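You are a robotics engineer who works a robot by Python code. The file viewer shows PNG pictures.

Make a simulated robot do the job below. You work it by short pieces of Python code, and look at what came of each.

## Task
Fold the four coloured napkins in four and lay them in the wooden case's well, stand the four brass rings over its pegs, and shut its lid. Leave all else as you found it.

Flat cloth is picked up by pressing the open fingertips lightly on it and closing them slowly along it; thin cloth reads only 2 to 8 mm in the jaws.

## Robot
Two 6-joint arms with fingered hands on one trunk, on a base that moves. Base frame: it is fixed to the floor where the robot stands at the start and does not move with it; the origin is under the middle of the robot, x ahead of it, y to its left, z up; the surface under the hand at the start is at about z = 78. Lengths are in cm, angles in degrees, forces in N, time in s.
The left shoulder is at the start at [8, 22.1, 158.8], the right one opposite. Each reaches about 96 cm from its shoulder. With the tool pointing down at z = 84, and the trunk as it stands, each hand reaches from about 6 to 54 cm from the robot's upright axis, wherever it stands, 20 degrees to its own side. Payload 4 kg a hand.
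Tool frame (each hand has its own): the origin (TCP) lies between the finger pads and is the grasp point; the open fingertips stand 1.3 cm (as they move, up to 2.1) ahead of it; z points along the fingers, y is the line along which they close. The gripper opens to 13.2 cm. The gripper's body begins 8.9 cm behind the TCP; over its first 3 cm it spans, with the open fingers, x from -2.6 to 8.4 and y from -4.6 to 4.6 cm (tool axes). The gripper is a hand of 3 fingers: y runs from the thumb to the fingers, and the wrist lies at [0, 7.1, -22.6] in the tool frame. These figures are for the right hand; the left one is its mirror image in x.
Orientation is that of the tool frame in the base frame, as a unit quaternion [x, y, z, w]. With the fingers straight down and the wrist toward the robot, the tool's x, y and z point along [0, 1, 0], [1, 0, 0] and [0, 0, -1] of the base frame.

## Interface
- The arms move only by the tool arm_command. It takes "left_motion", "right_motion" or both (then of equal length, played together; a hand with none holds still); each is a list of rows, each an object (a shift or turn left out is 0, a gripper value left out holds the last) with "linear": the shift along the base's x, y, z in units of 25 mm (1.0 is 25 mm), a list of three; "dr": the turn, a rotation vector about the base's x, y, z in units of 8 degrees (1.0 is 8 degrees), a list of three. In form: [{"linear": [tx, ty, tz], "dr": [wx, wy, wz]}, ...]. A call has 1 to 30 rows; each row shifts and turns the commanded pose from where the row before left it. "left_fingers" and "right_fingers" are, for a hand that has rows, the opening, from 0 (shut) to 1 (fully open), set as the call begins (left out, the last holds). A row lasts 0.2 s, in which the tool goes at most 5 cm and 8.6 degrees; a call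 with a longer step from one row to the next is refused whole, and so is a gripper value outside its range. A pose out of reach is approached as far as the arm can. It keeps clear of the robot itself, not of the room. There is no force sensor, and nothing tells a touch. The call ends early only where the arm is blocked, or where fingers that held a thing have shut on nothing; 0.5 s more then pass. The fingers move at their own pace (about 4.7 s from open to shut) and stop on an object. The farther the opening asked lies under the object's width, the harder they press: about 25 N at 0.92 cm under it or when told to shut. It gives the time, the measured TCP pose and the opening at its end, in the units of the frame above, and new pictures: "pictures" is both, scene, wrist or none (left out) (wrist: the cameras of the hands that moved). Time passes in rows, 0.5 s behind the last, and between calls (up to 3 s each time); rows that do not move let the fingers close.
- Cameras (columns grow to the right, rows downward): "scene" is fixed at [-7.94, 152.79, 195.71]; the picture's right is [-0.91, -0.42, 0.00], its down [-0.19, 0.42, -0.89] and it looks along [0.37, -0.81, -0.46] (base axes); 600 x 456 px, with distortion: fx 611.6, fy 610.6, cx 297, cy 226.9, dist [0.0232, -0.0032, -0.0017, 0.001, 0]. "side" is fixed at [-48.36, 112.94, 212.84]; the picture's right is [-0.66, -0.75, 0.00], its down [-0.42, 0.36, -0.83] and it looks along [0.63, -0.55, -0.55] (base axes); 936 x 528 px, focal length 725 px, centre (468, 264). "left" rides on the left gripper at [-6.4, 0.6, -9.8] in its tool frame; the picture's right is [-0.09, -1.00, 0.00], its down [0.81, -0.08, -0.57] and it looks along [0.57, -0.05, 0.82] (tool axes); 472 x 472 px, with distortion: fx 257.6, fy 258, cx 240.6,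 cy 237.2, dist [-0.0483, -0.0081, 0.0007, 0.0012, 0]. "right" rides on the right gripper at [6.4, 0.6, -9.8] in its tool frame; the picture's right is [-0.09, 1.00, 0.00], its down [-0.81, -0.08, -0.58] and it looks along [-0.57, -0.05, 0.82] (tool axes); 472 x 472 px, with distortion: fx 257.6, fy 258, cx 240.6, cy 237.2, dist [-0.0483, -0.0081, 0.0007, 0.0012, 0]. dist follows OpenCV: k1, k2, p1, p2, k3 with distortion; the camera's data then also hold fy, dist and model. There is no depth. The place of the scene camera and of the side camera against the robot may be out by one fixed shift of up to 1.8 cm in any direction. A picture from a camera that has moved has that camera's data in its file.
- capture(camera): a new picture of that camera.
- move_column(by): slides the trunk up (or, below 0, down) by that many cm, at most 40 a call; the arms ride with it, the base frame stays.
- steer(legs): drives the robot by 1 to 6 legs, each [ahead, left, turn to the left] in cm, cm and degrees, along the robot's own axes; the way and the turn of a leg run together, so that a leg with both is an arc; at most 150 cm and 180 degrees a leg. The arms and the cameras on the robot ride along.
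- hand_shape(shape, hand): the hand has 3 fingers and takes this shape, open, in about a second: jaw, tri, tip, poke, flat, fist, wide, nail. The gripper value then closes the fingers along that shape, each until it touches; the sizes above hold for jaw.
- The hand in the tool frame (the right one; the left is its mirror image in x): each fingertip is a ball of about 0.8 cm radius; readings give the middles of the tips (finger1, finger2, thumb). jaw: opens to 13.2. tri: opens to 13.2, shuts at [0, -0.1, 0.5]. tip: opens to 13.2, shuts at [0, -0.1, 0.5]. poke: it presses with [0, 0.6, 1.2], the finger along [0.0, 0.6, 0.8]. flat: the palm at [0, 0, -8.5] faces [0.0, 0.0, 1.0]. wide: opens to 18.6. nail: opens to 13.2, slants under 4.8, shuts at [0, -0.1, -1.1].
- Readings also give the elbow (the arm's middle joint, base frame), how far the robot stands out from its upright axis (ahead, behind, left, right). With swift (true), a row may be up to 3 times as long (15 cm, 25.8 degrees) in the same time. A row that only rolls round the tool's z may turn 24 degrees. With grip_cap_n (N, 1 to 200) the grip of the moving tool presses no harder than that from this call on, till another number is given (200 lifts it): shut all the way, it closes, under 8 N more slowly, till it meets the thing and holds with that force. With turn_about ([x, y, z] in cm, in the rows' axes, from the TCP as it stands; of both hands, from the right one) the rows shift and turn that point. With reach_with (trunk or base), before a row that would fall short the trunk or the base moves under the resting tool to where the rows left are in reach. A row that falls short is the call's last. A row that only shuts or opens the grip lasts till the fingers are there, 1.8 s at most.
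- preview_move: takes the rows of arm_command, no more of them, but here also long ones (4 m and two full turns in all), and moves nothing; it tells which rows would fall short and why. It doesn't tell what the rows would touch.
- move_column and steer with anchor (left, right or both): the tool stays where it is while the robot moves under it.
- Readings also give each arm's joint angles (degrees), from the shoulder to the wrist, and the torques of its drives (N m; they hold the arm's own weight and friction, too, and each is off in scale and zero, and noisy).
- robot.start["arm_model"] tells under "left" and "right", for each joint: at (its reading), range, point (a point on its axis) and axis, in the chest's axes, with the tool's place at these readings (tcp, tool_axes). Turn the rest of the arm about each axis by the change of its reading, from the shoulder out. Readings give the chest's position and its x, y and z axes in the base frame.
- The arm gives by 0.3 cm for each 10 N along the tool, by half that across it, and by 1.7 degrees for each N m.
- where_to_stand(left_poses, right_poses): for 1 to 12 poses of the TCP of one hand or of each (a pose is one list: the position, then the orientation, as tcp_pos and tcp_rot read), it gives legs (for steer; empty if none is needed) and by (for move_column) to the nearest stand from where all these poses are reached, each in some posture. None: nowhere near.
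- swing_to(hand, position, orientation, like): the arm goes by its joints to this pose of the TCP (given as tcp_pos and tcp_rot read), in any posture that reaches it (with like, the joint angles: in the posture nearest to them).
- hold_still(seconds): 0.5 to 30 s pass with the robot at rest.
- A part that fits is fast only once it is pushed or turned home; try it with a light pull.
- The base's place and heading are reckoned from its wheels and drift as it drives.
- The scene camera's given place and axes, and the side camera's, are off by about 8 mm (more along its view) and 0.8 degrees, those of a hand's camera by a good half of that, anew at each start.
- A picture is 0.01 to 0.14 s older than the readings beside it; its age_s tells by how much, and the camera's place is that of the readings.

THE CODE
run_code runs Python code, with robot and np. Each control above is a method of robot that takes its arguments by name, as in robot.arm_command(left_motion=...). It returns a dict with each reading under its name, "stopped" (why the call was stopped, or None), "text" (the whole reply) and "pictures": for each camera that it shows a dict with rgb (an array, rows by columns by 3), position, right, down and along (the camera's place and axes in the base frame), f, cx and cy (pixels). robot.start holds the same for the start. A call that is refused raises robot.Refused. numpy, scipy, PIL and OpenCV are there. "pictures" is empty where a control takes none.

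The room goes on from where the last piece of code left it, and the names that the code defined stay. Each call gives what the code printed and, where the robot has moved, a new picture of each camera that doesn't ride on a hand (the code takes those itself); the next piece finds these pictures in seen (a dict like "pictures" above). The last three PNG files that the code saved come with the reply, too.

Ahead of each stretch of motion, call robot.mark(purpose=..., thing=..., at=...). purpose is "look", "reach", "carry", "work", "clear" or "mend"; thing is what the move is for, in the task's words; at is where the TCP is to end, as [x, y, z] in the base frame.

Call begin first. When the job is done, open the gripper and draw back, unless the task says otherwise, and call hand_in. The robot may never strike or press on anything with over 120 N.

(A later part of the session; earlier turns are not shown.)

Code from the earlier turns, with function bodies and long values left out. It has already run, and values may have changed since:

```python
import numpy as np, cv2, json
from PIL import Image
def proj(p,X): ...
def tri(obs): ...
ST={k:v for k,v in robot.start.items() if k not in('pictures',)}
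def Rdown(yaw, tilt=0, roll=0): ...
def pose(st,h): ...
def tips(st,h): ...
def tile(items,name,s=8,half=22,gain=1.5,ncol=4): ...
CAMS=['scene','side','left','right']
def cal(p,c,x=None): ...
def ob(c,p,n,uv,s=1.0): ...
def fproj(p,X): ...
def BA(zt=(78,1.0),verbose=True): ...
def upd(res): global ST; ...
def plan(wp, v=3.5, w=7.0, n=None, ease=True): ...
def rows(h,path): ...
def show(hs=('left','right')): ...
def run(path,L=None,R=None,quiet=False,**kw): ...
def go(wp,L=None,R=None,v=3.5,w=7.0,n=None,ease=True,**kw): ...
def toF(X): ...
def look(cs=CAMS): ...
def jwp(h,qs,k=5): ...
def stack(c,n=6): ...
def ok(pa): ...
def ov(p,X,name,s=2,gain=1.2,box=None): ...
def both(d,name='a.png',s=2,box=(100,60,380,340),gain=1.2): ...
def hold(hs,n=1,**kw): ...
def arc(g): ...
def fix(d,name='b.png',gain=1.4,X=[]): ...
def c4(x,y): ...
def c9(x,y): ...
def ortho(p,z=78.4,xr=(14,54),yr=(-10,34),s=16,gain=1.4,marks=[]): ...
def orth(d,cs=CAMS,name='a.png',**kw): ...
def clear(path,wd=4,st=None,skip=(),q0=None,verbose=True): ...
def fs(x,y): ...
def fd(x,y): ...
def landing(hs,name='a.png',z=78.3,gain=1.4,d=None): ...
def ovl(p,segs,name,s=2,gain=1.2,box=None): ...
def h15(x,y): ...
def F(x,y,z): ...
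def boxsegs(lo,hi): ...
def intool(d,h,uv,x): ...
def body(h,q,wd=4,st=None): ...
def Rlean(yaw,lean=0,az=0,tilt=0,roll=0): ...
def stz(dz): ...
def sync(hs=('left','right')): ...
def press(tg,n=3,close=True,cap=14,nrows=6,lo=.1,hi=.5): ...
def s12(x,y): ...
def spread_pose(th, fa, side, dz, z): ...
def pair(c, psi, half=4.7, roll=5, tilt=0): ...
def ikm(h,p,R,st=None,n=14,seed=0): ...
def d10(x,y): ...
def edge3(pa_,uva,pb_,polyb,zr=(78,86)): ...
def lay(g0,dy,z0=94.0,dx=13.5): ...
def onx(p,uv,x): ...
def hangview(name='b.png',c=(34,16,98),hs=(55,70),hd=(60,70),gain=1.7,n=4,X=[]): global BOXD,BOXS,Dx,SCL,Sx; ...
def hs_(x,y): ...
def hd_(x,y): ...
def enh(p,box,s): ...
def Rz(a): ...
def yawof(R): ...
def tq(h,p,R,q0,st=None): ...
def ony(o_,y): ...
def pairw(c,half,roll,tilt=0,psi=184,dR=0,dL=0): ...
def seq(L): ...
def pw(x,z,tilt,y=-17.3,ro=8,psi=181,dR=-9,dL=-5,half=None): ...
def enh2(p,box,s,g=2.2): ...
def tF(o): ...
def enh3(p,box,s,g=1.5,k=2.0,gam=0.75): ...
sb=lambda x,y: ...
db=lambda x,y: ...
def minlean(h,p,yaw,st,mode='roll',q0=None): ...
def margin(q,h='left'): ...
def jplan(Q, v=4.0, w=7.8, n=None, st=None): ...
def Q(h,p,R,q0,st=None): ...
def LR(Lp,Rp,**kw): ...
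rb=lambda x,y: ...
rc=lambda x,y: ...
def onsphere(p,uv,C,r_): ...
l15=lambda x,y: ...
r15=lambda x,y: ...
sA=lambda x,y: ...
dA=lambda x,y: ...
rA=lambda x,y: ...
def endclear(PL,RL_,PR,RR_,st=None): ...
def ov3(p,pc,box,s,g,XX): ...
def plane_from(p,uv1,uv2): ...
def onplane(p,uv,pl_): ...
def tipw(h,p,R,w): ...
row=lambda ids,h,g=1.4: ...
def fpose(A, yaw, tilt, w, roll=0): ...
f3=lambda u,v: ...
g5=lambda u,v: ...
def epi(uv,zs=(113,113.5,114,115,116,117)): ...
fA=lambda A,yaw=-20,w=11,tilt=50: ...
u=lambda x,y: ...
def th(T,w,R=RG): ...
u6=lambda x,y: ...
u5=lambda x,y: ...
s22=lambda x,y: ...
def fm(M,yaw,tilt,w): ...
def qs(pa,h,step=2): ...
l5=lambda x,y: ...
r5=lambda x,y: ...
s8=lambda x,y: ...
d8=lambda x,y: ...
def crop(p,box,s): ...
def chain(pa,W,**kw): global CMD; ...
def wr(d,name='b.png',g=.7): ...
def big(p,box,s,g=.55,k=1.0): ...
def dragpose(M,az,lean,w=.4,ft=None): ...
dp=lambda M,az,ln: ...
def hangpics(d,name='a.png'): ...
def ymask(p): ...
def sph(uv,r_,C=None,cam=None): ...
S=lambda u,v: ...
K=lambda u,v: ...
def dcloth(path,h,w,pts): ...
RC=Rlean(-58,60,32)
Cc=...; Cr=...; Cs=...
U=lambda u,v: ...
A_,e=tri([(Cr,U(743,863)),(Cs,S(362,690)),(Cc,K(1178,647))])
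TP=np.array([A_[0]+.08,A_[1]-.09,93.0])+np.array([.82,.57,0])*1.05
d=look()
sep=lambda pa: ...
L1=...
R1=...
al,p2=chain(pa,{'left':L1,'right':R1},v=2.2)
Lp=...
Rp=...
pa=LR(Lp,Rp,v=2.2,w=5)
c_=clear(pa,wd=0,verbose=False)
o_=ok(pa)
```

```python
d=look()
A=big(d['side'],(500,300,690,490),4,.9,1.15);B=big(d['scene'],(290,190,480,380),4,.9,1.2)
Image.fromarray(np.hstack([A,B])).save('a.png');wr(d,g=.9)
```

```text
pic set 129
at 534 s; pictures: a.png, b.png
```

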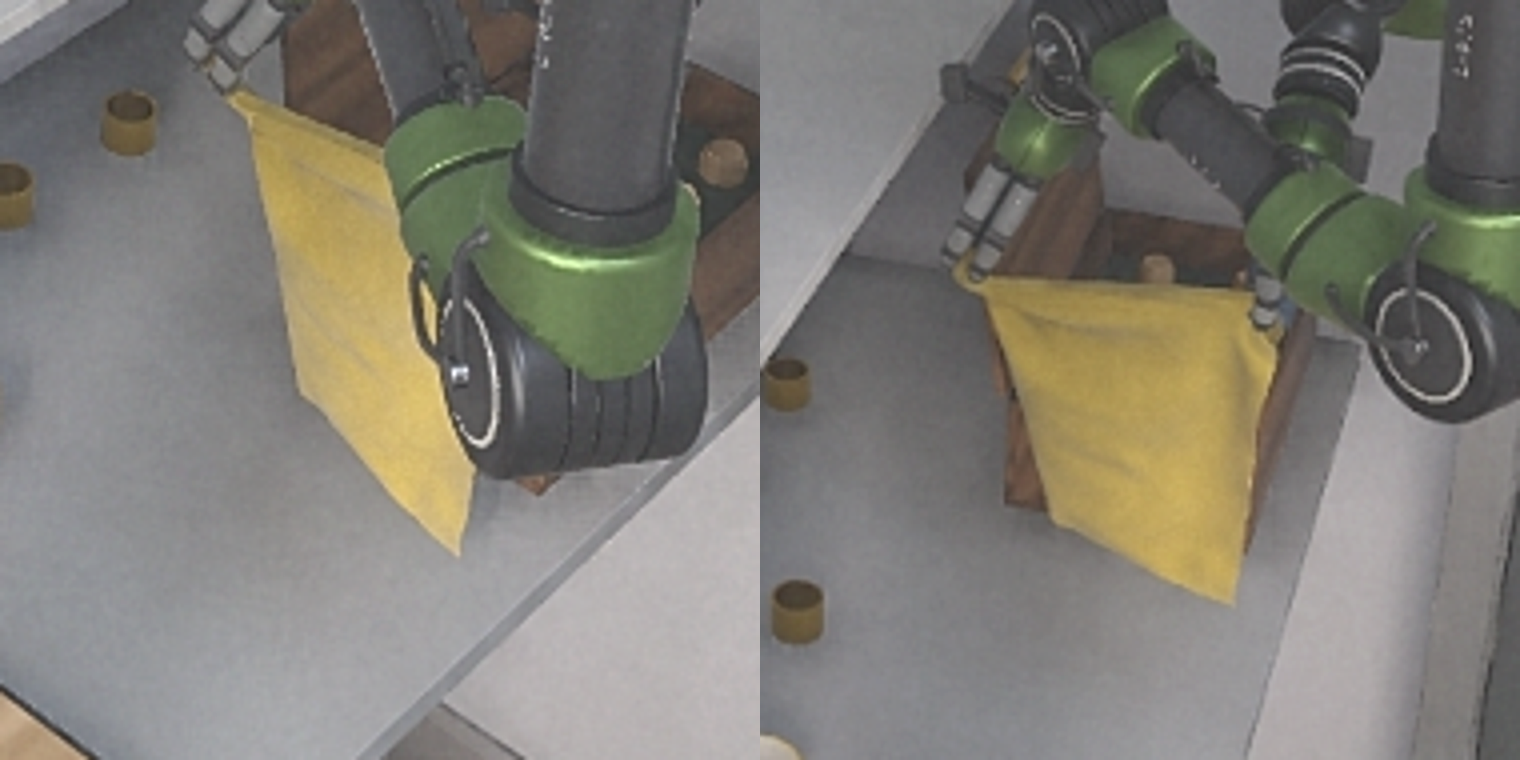

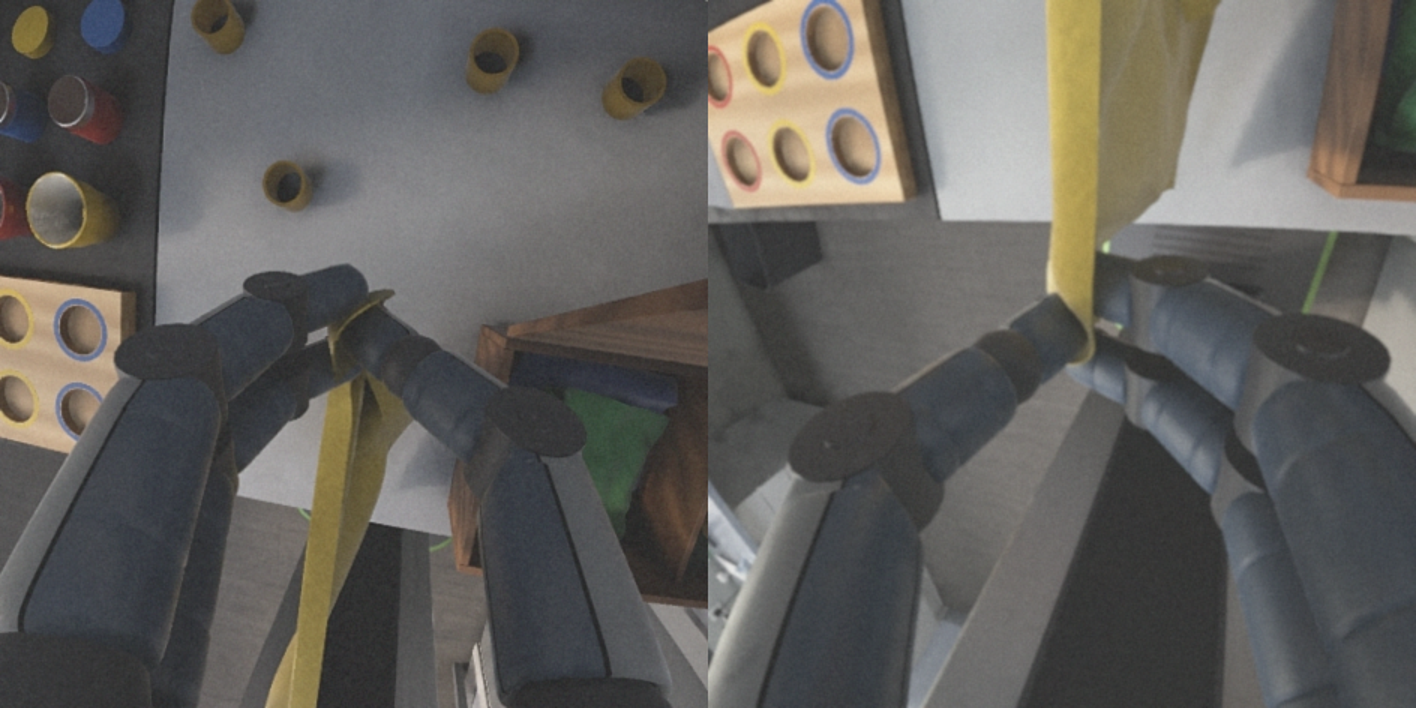

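```python
pr=stack('right',6);pl=stack('left',6);ps=stack('side',4);pc=stack('scene',4)
Cl=cal(pl,'left');Cs=cal(ps,'side');Cc=cal(pc,'scene');Cr=cal(pr,'right')
S=lambda u,v:(500+u/4-.5,300+v/4-.5);K=lambda u,v:(290+(u-760)/4-.5,190+v/4-.5)
for nm,a,b in [('nearbot',(460,555),(1235,605)),('farbot',(300,393),(1052,522)),('fartop',(248,115),(985,293))]:
    X,e=tri([(Cs,S(*a)),(Cc,K(*b))]);print(nm,X,e,'right',proj(Cr,X),'left',proj(Cl,X))
Image.fromarray(big(pr,(200,0,380,200),6,1,1.3)).save('c.png')
Image.fromarray(big(pl,(160,160,340,400),5,1,1.6)).save('d.png')
```

```text
nearbot [21.1   4.35 81.07] [0.1, 0.1] right [[308.04 125.29]] left [[236.04 338.12]]
farbot [36.18  2.31 82.51] [0.14, 0.14] right [[351.31 -41.91]] left [[270.46 253.04]]
fartop [ 42.14   3.08 102.1 ] [0.25, 0.25] right [[-33666.92 259703.61]] left [[274.14 234.74]]
at 534 s; pictures: c.png, d.png
```

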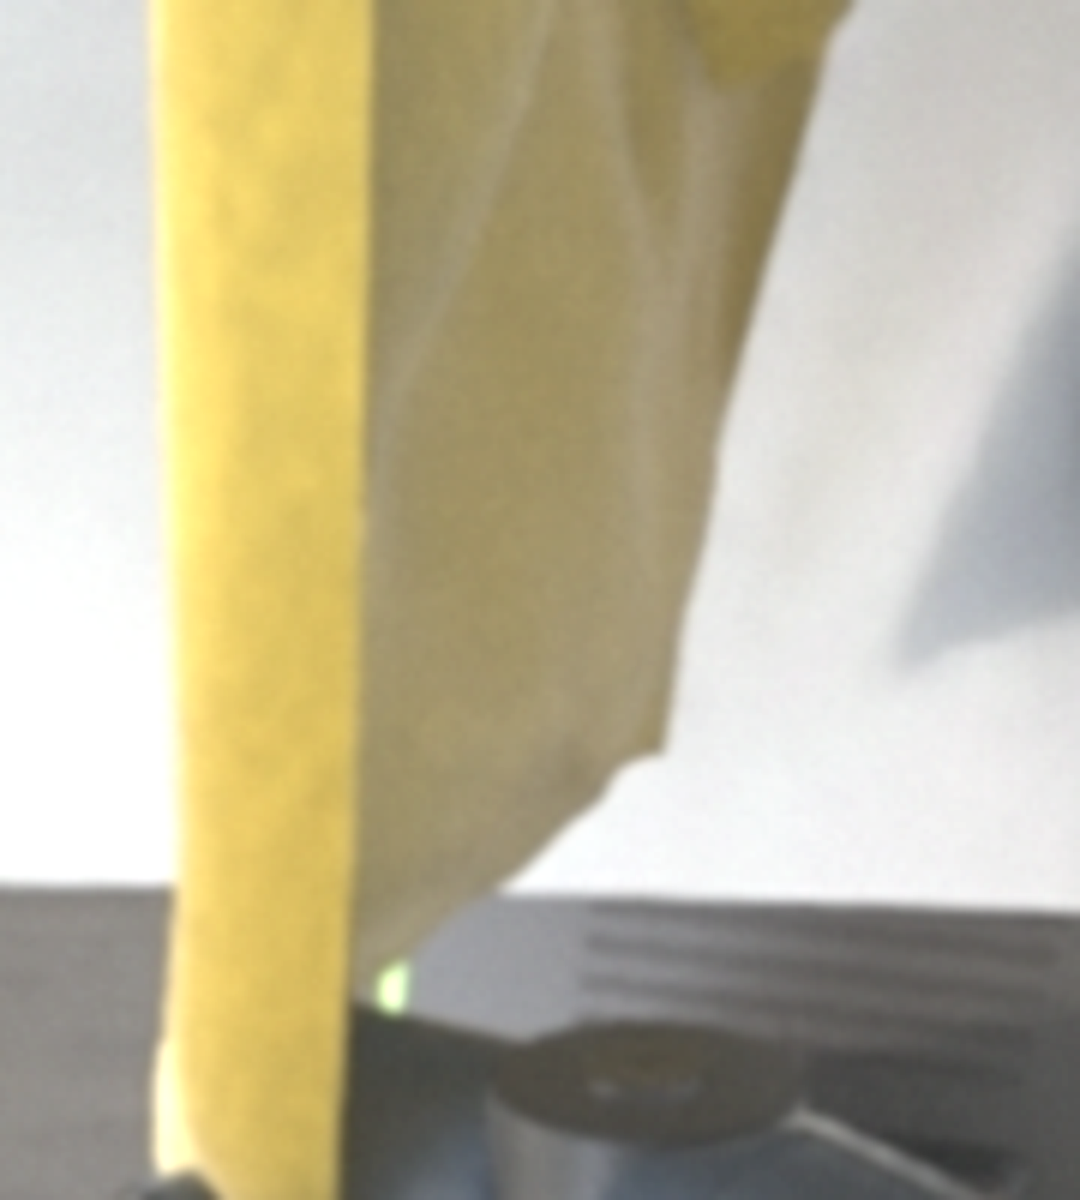

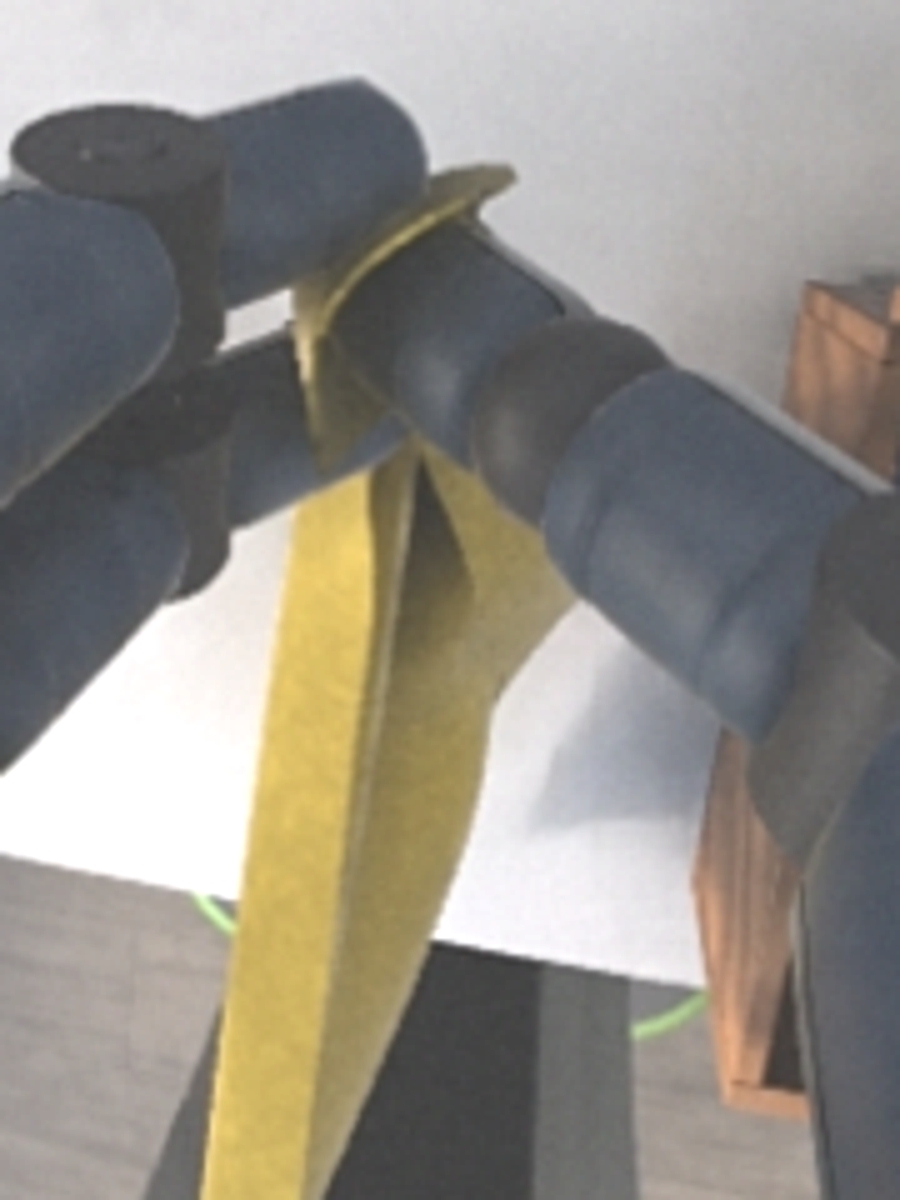

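```python
qL=np.array(ST['left_joint angles'])
for yaw,ln,az in [(125,10,20),(140,5,20),(150,0,0),(160,0,0),(140,10,180),(150,15,150),(140,15,90),(150,20,90),(150,15,-90)]:
    P={'left':[(np.array([41.8,5,106.3]),Rlean(yaw,ln,az))]}
    print(yaw,ln,az,end=' ');clear(P,wd=0)
```

```text
125 10 20 left 1 rows ikerr 0.0 qend [-25. -13.   0. 121.  14. -67. 146.] maxdq 30.0 {'shelf': (3.3, 'cam', 0)}
between arms (7.2, 'flange', 'cam', 0)
140 5 20 left 1 rows ikerr 0.0 qend [-26. -12.   0. 120.   7. -66. 164.] maxdq 48.0 {'shelf': (3.2, 'cam', 0)}
between arms (7.5, 'fore2', 'flange', 0)
150 0 0 left 1 rows ikerr 1.18 qend [-24. -10.   0. 119.   6. -69. 172.] maxdq 55.0 {'shelf': (2.5, 'cam', 0)}
between arms (8.1, 'fore2', 'flange', 0)
160 0 0 left 1 rows ikerr 5.11 qend [-19. -11.   0. 119.   8. -67. 172.] maxdq 55.0 {'shelf': (1.7, 'tb', 0)}
between arms (9.4, 'fore', 'tb', 0)
140 10 180 left 1 rows ikerr 0.0 qend [-21.  -4.   0. 114.  15. -81. 165.] maxdq 48.0 {'shelf': (0.6, 'cam', 0)}
between arms (7.1, 'fore', 'tb', 0)
150 15 150 left 1 rows ikerr 1.94 qend [-24.  -0.   0. 111.   4. -86. 172.] maxdq 55.0 {'shelf': (0.8, 'cam', 0)}
between arms (6.0, 'fore', 'tb', 0)
140 15 90 left 1 rows ikerr 0.0 qend [-33.  -5.   0. 115.  -6. -78. 168.] maxdq 52.0 {'shelf': (3.2, 'cam', 0)}
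between arms (4.8, 'fore2', 'flange', 0)
150 20 90 left 1 rows ikerr 3.01 qend [-33.  -4.   0. 114. -13. -80. 172.] maxdq 55.0 {'shelf': (2.2, 'tb', 0)}
between arms (4.6, 'fore2', 'flange', 0)
150 15 -90 left 1 rows ikerr 0.0 qend [-15. -14.   0. 119.  23. -62. 168.] maxdq 51.0 {'shelf': (2.0, 'cam', 0)}
between arms (10.4, 'fore2', 'flange', 0)
at 534 s; pictures: none, as the robot has not moved
```

```python
pa=plan({'left':[((42.3,5.6,106.3),Rlean(118,15,45)),((41.8,6.2,106.3),Rlean(141,11,80))]},v=2.5,w=7.8)
c_=clear(pa,wd=0);o_=ok(pa);print(c_,o_)
if c_>1 and o_:
    run(pa)
```

```text
left 8 rows ikerr 0.0 qend [-29.  -8.   0. 118.  -2. -74. 167.] maxdq 9.0 {'shelf': (3.2, 'cam', 4)}
between arms (5.2, 'flange', 'cam', 0)
3.1864177644214067 True
left pos [ 41.83   6.1  106.24] err [ 0.03 -0.1  -0.06] rot err [ 0.06 -0.38 -0.22] w 0.0 q [-30.0, -8.7, 0.0, 118.3, -2.6, -73.7, 167.2] tq [0.06, 6.64, 0.85, 8.55, -0.36, 0.44, 0.22]
t 536.0 stopped None chest [0.13, -0.05, 158.75]
at 536 s; pictures: scene, side
```

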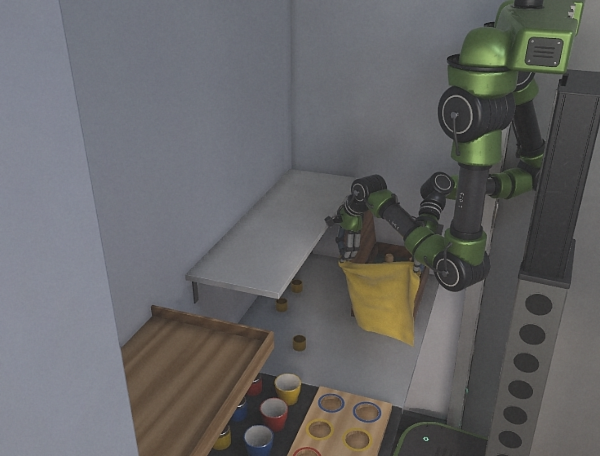

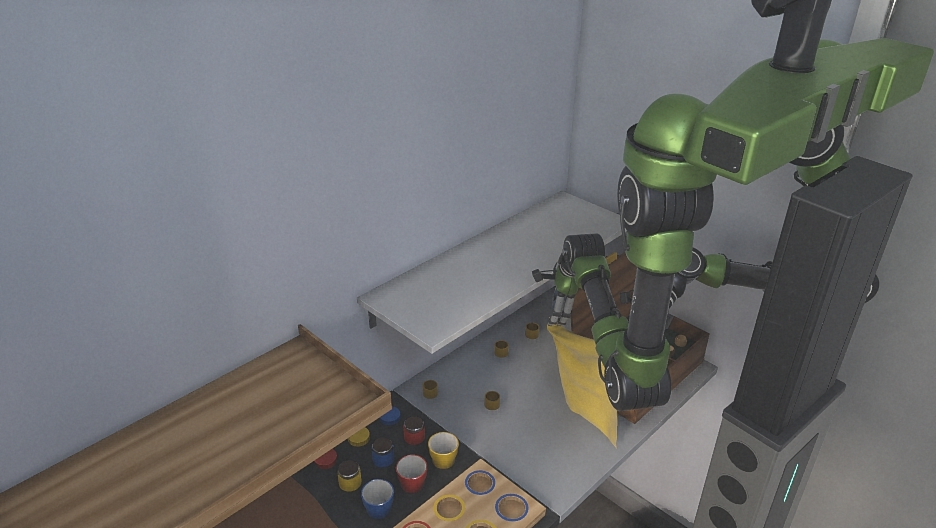

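```python
d=look()
def spreadpics(d):
    A=big(d['side'],(500,300,690,490),4,.9,1.15);B=big(d['scene'],(290,190,480,380),4,.9,1.2)
    Image.fromarray(np.hstack([A,B])).save('a.png');wr(d,g=.9)
spreadpics(d)
```

```text
pic set 130
at 538 s; pictures: a.png, b.png
```

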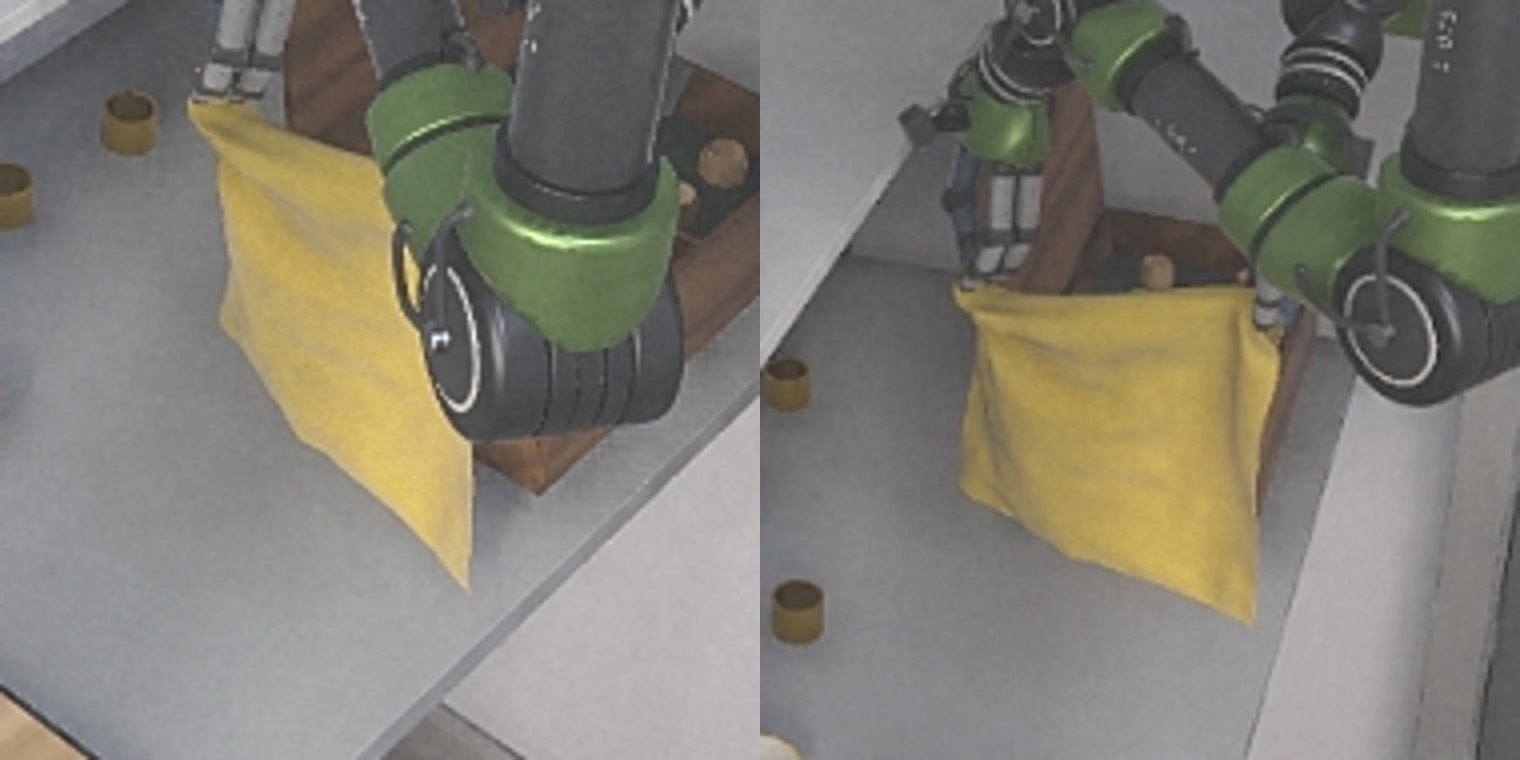

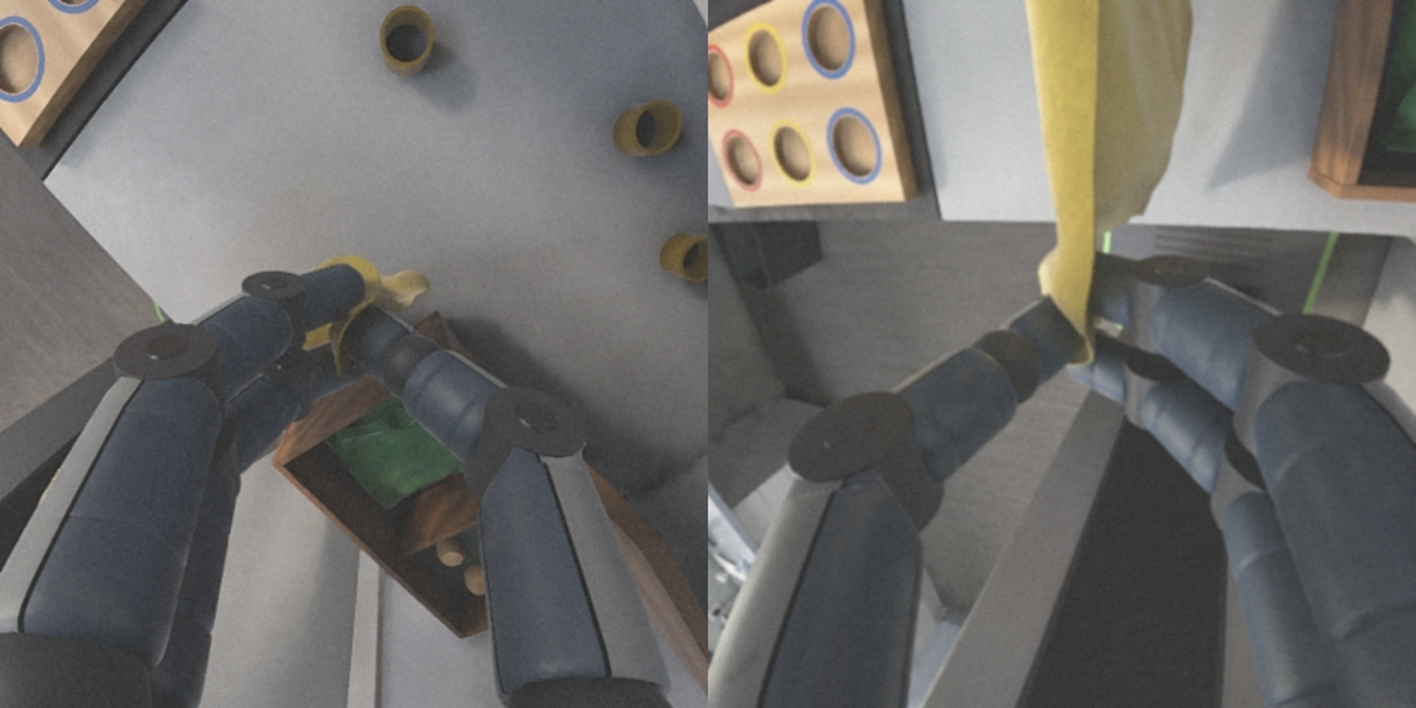

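```python
d=look();C={c:cal(d[c],c) for c in CAMS}
for nm,a,b in [('nearbot',(468,593),(1253,625)),('farbot',(220,323),(961,487)),('mid',(300,440),(1075,560)),('fartop',(189,105),(953,290))]:
    X,e=tri([(C['side'],S(*a)),(C['scene'],K(*b))]);print(nm,X,e,'left',proj(C['left'],X))
print(tri([(C['side'],S(220,323)),(C['scene'],K(961,487)),(C['left'],(430/1.5,287/1.5))]))
A=big(d['side'],(530,310,640,460),6,.9,1.15);B=big(d['scene'],(325,245,435,395),6,.9,1.2)
Image.fromarray(np.hstack([A,B])).save('c.png')
```

```text
pic set 131
nearbot [19.19  5.92 80.74] [0.09, 0.09] left [[135.22 235.62]]
farbot [43.91  1.65 82.95] [0.3, 0.3] left [[285.22 177.23]]
mid [33.41  5.24 82.  ] [0.09, 0.09] left [[206.11 194.66]]
fartop [ 43.06   7.58 104.6 ] [0.24, 0.24] left [[245.98 175.31]]
(array([43.91,  0.57, 82.41]), [0.75, 0.52, 1.09])
at 539 s; pictures: c.png
```

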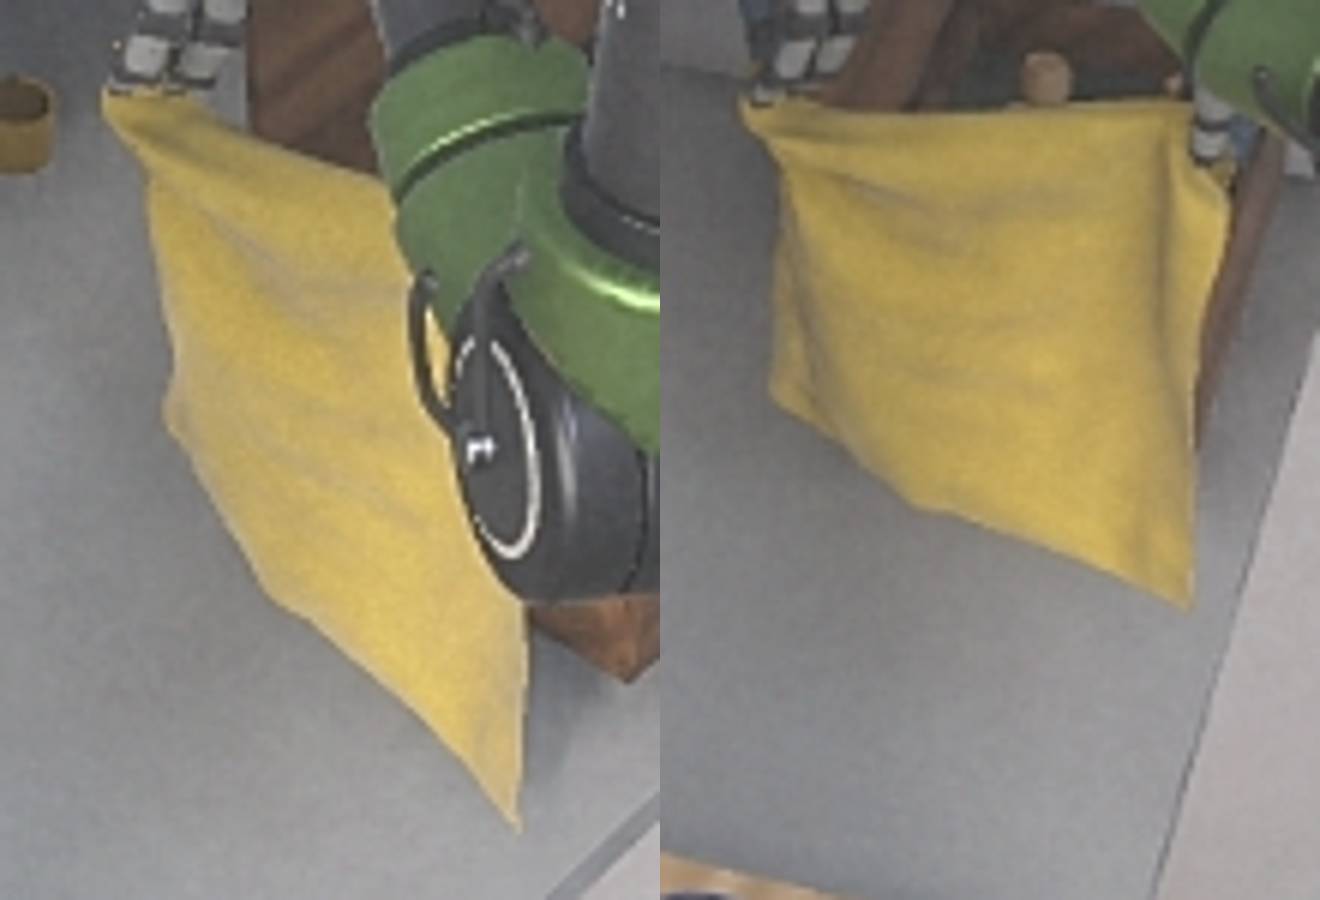

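```python
L1=[((41.8,5.2,102.4),Rlean(141,13,55)),((41.8,8.6,100.7),Rlean(141,14,45)),((41.9,12.8,96.7),Rlean(140,14,45)),((42.1,16.7,92.2),Rlean(138,13,50)),((42.3,20.1,88.3),Rlean(135,12,60))]
R1=[((21.0,2.9,103.9),Rlean(-85,19,80)),((21.0,7.3,102.3),Rlean(-85,18,82)),((21.0,12,98.3),Rlean(-85,18,85)),((21.0,16.3,93.8),Rlean(-85,17,88)),((21.0,19.8,89.8),Rlean(-85,16,90))]
pa=LR(L1,R1,v=2.1,w=5)
print(sep(pa));c_=clear(pa,wd=0);o_=ok(pa);print(c_,o_)
L2=[((42.4,15.5,87.6),Rlean(135,14,70)),((42.5,10.8,84.9),Rlean(134,17,80)),((42.6,7.8,81.4),Rlean(133,20,88)),((42.6,7.5,80.6),Rlean(133,21,90))]
R2=[((21.0,15.2,89),Rlean(-86,17,90)),((21.0,10.5,85.9),Rlean(-87,19,88)),((21.0,7.5,81.6),Rlean(-88,21,86)),((21.0,7.2,80.5),Rlean(-89,22,86))]
al,p2=chain(pa,{'left':L2,'right':R2},v=2.0)
print(clear(al,wd=0))
```

```text
[20.9 21.  21.  21.  20.9 20.9 20.9 21.  21.  21.1 21.1 21.2 21.3 21.3
 21.4]
left 15 rows ikerr 0.0 qend [ -2. -14.   0.  92.  24. -46. 121.] maxdq 6.0 {'shelf': (2.5, 'cam', 1)}
right 15 rows ikerr 0.0 qend [-65.  -6.   0.  83.  47. -34. 119.] maxdq 5.0 {}
between arms (2.6, 'fore2', 'flange', 9)
2.4913388543814934 True
left 26 rows ikerr 0.0 qend [-31.   2.   0.  62.  -8. -38. 164.] maxdq 6.0 {'shelf': (2.5, 'cam', 1), 'lid1': (2.6, 'flange', 25), 'lid2': (2.6, 'flange', 25), 'lid3': (3.2, 'flange', 25), 'lid0': (2.8, 'flange', 25), 'wallL': (3.5, 'flange', 25), 'wallF': (3.5, 'flange', 25), 'lid4': (3.9, 'flange', 25)}
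right 26 rows ikerr 0.0 qend [-49. -16.   0.  70.  90. -35.  66.] maxdq 8.0 {'wallL': (3.2, 'flange', 25), 'wallN': (3.2, 'flange', 25)}
between arms (2.6, 'fore2', 'flange', 9)
2.4913388543814934
at 539 s; pictures: scene, side
```

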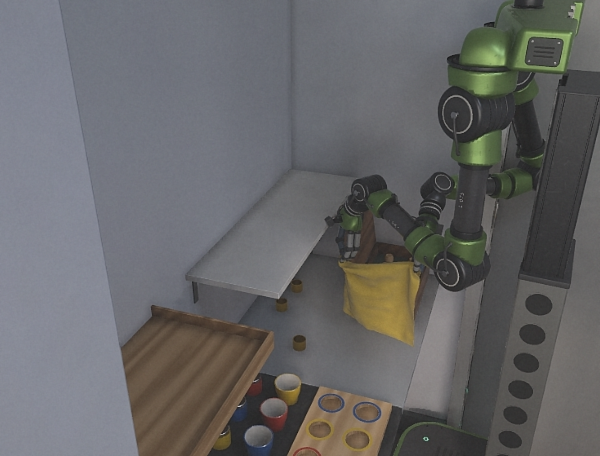

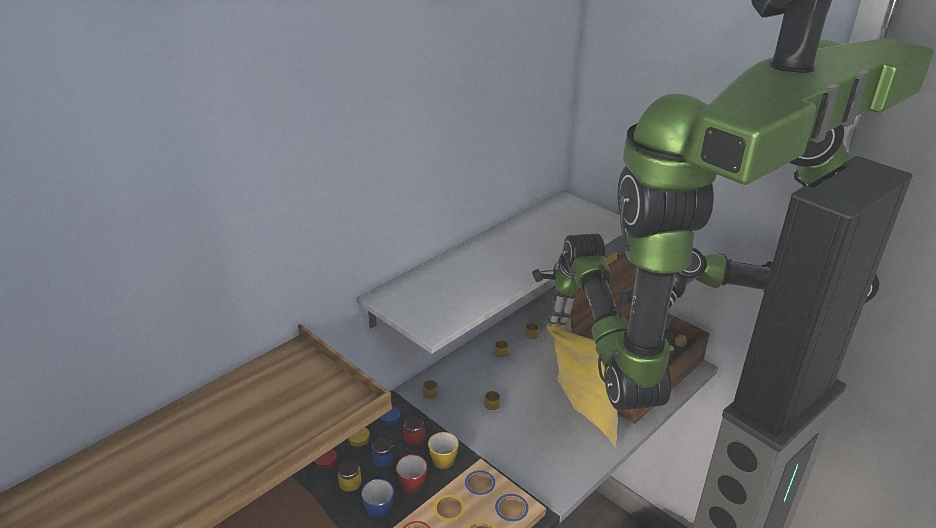

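```python
robot.mark(purpose='work',thing='yellow napkin',at=[31.6,20,89])
run(pa);print(ST['right_fingertips'],ST['left_fingertips'])
d=look()
orth(d,name='a.png',xr=(12,52),yr=(-4,26),s=14,z=78.3)
wr(d,g=.9)
A=big(d['side'],(480,340,660,490),4,.9,1.15);B=big(d['scene'],(290,260,470,410),4,.9,1.2)
Image.fromarray(np.hstack([A,B])).save('c.png')
```

```text
left pos [42.27 20.04 88.22] err [-0.03 -0.06 -0.08] rot err [-0.25 -0.24  0.11] w 0.0 q [-2.4, -14.8, 0.0, 92.8, 24.3, -45.3, 121.1] tq [0.67, 3.77, 0.72, 8.02, -0.09, 0.62, 0.23]
right pos [21.01 19.85 89.9 ] err [0.01 0.05 0.1 ] rot err [ 0.56  0.16 -0.11] w 0.0 q [-64.7, -6.8, 0.0, 83.6, 47.8, -33.3, 118.7] tq [0.62, 5.12, -0.31, 8.35, 0.64, 0.43, -0.04]
t 542.4 stopped None chest [0.14, 0.06, 158.74]
[[1.16, 0.38, 0.59], [-1.19, 0.33, 0.59], [0.03, -0.49, 0.37]] [[-1.16, 0.65, 0.7], [1.24, 0.35, 0.49], [-0.01, -0.3, 0.45]]
pic set 132
at 542 s; pictures: scene, side, a.png, b.png, c.png
```

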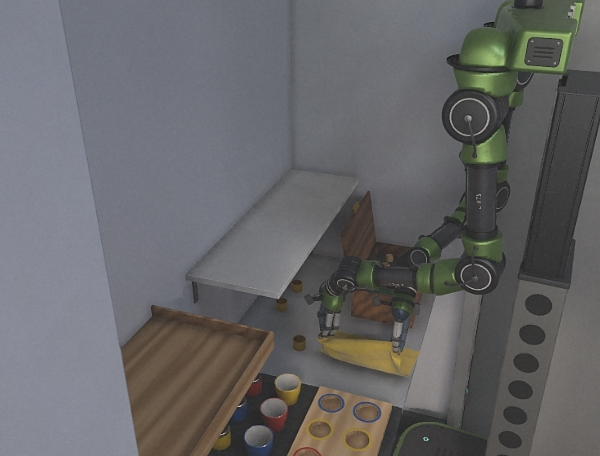

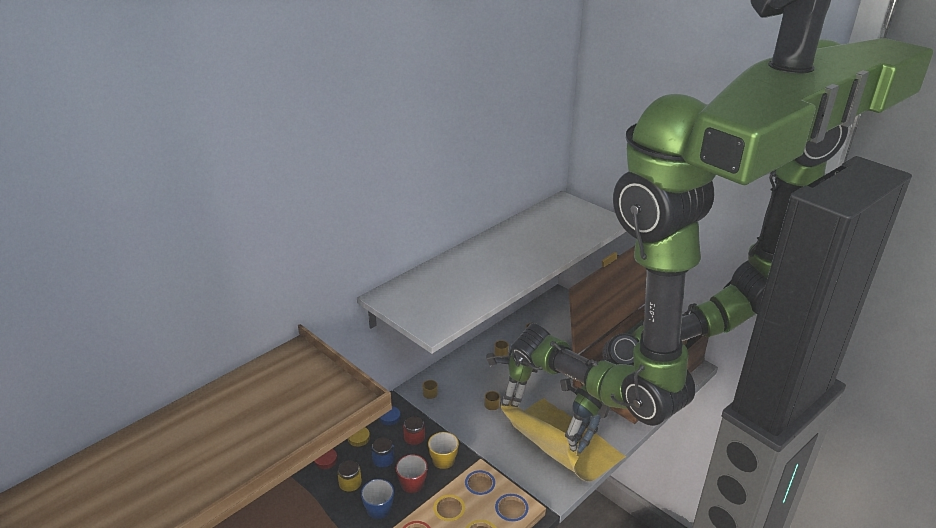

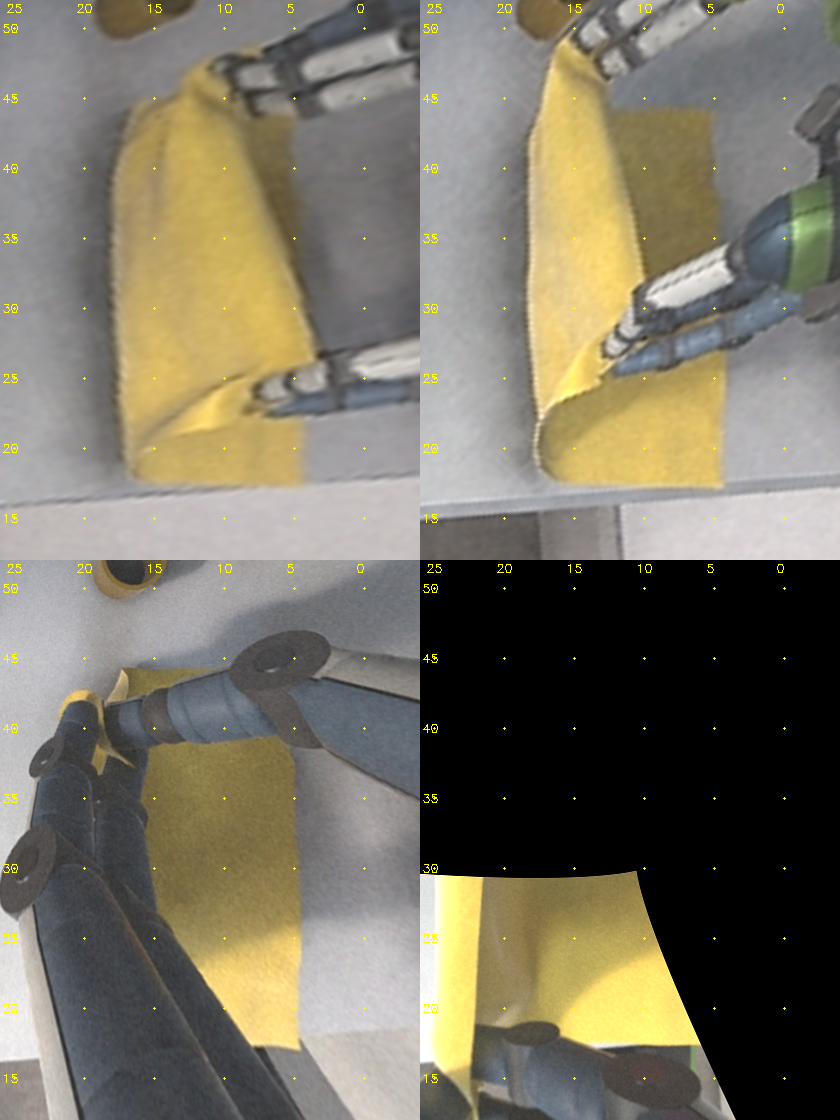

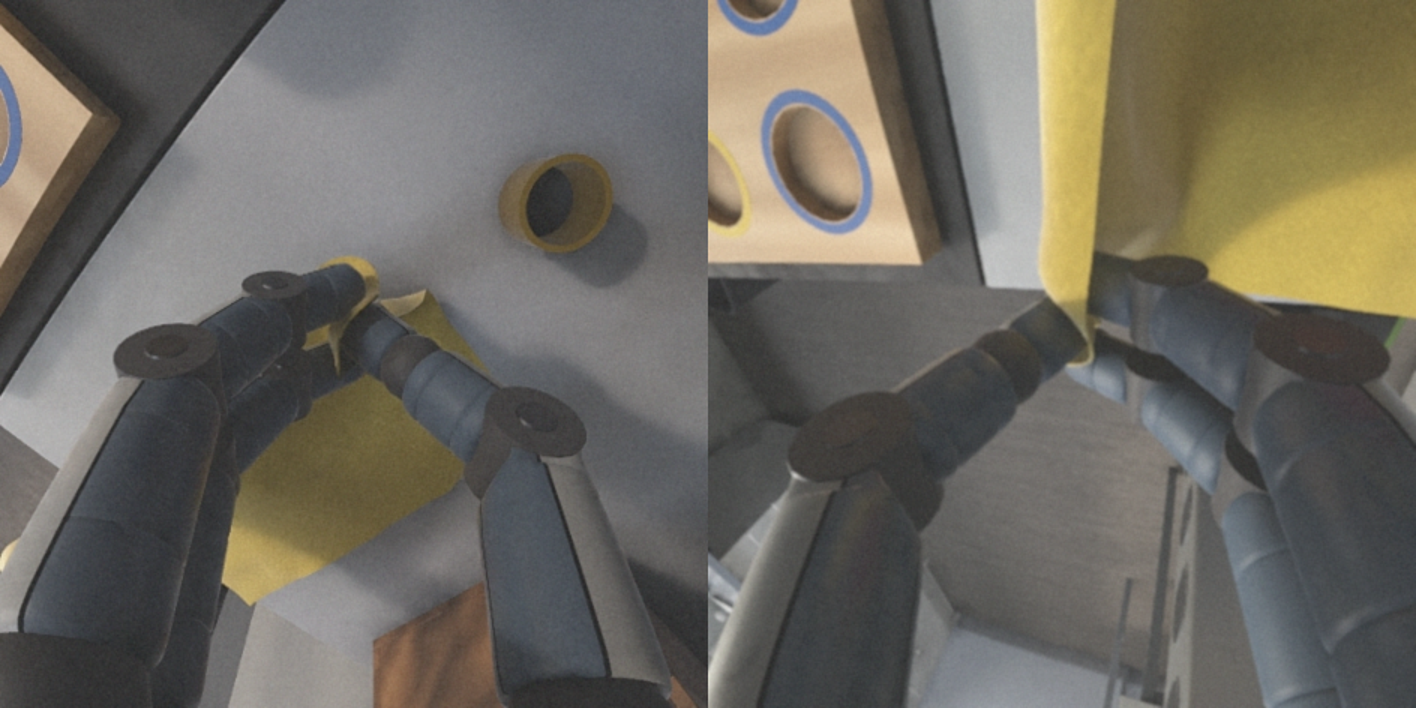

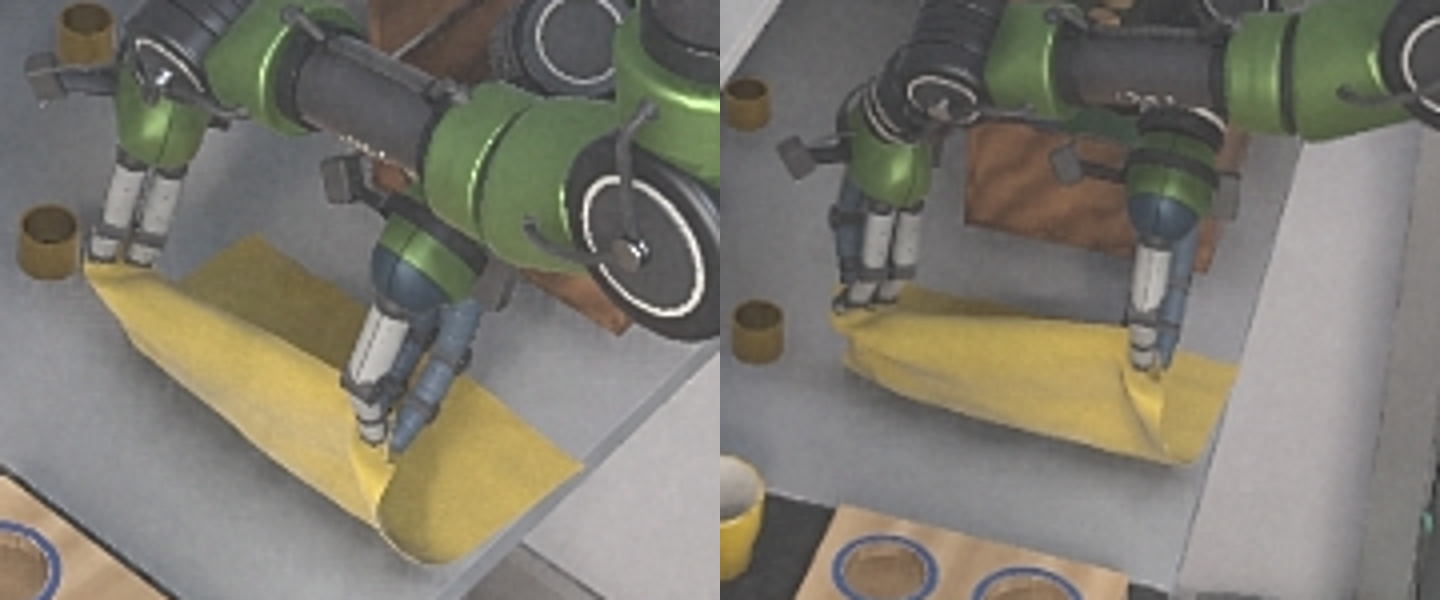

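```python
L2=[((42.2,15.5,87.7),Rlean(135,14,70)),((42.2,10.9,85.0),Rlean(134,17,80)),((42.2,8.0,81.5),Rlean(133,20,88)),((42.2,7.7,80.7),Rlean(133,21,90))]
R2=[((20.8,15.2,89),Rlean(-86,17,90)),((20.7,10.5,85.9),Rlean(-87,19,88)),((20.6,7.5,81.6),Rlean(-88,21,86)),((20.6,7.2,80.5),Rlean(-89,22,86))]
pa=LR(L2,R2,v=2.0,w=5)
print(sep(pa));c_=clear(pa,wd=0);o_=ok(pa);print(c_,o_)
if c_>1 and o_:
    robot.mark(purpose='work',thing='yellow napkin',at=[31.4,7.4,80.6])
    run(pa);print(ST['right_fingertips'],ST['left_fingertips'])
    d=look()
    orth(d,name='a.png',xr=(12,52),yr=(-4,26),s=14,z=78.5)
    wr(d,g=.9)
    A=big(d['side'],(480,340,660,490),4,.9,1.15);B=big(d['scene'],(290,260,470,410),4,.9,1.2)
    Image.fromarray(np.hstack([A,B])).save('c.png')
```

```text
[21.4 21.4 21.4 21.5 21.5 21.5 21.5 21.6 21.6 21.6 21.6]
left 11 rows ikerr 0.0 qend [-31.   2.   0.  64.  -8. -38. 164.] maxdq 7.0 {'lid1': (2.8, 'flange', 10), 'lid2': (2.8, 'flange', 10), 'lid0': (3.0, 'flange', 10), 'lid3': (3.4, 'flange', 10), 'wallL': (3.8, 'flange', 10), 'wallF': (3.8, 'flange', 10)}
right 11 rows ikerr 0.0 qend [-50. -16.   0.  71.  91. -35.  65.] maxdq 8.0 {'wallL': (3.3, 'flange', 10), 'wallN': (3.3, 'flange', 10)}
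between arms (3.3, 'fore2', 'flange', 0)
2.7909905271054063 True
left pos [42.18  7.6  80.67] err [-0.02 -0.1  -0.03] rot err [-0.31 -0.03  0.06] w 0.0 q [-31.0, 1.2, 0.0, 64.2, -7.6, -37.8, 164.0] tq [1.03, 8.47, 1.08, 7.35, -0.26, 0.5, 0.09]
right pos [20.69  7.22 80.69] err [0.09 0.02 0.19] rot err [0.43 0.08 0.19] w 0.0 q [-49.3, -16.5, 0.0, 71.3, 90.8, -35.1, 65.2] tq [1.65, 1.41, -0.63, 6.76, 0.68, -0.33, -0.02]
t 545.2 stopped None chest [0.17, -0.03, 158.75]
[[1.16, 0.38, 0.59], [-1.19, 0.33, 0.59], [0.03, -0.49, 0.37]] [[-1.16, 0.46, 0.72], [1.24, 0.35, 0.49], [0.01, -0.41, 0.43]]
pic set 133
at 545 s; pictures: scene, side, a.png, b.png, c.png
```

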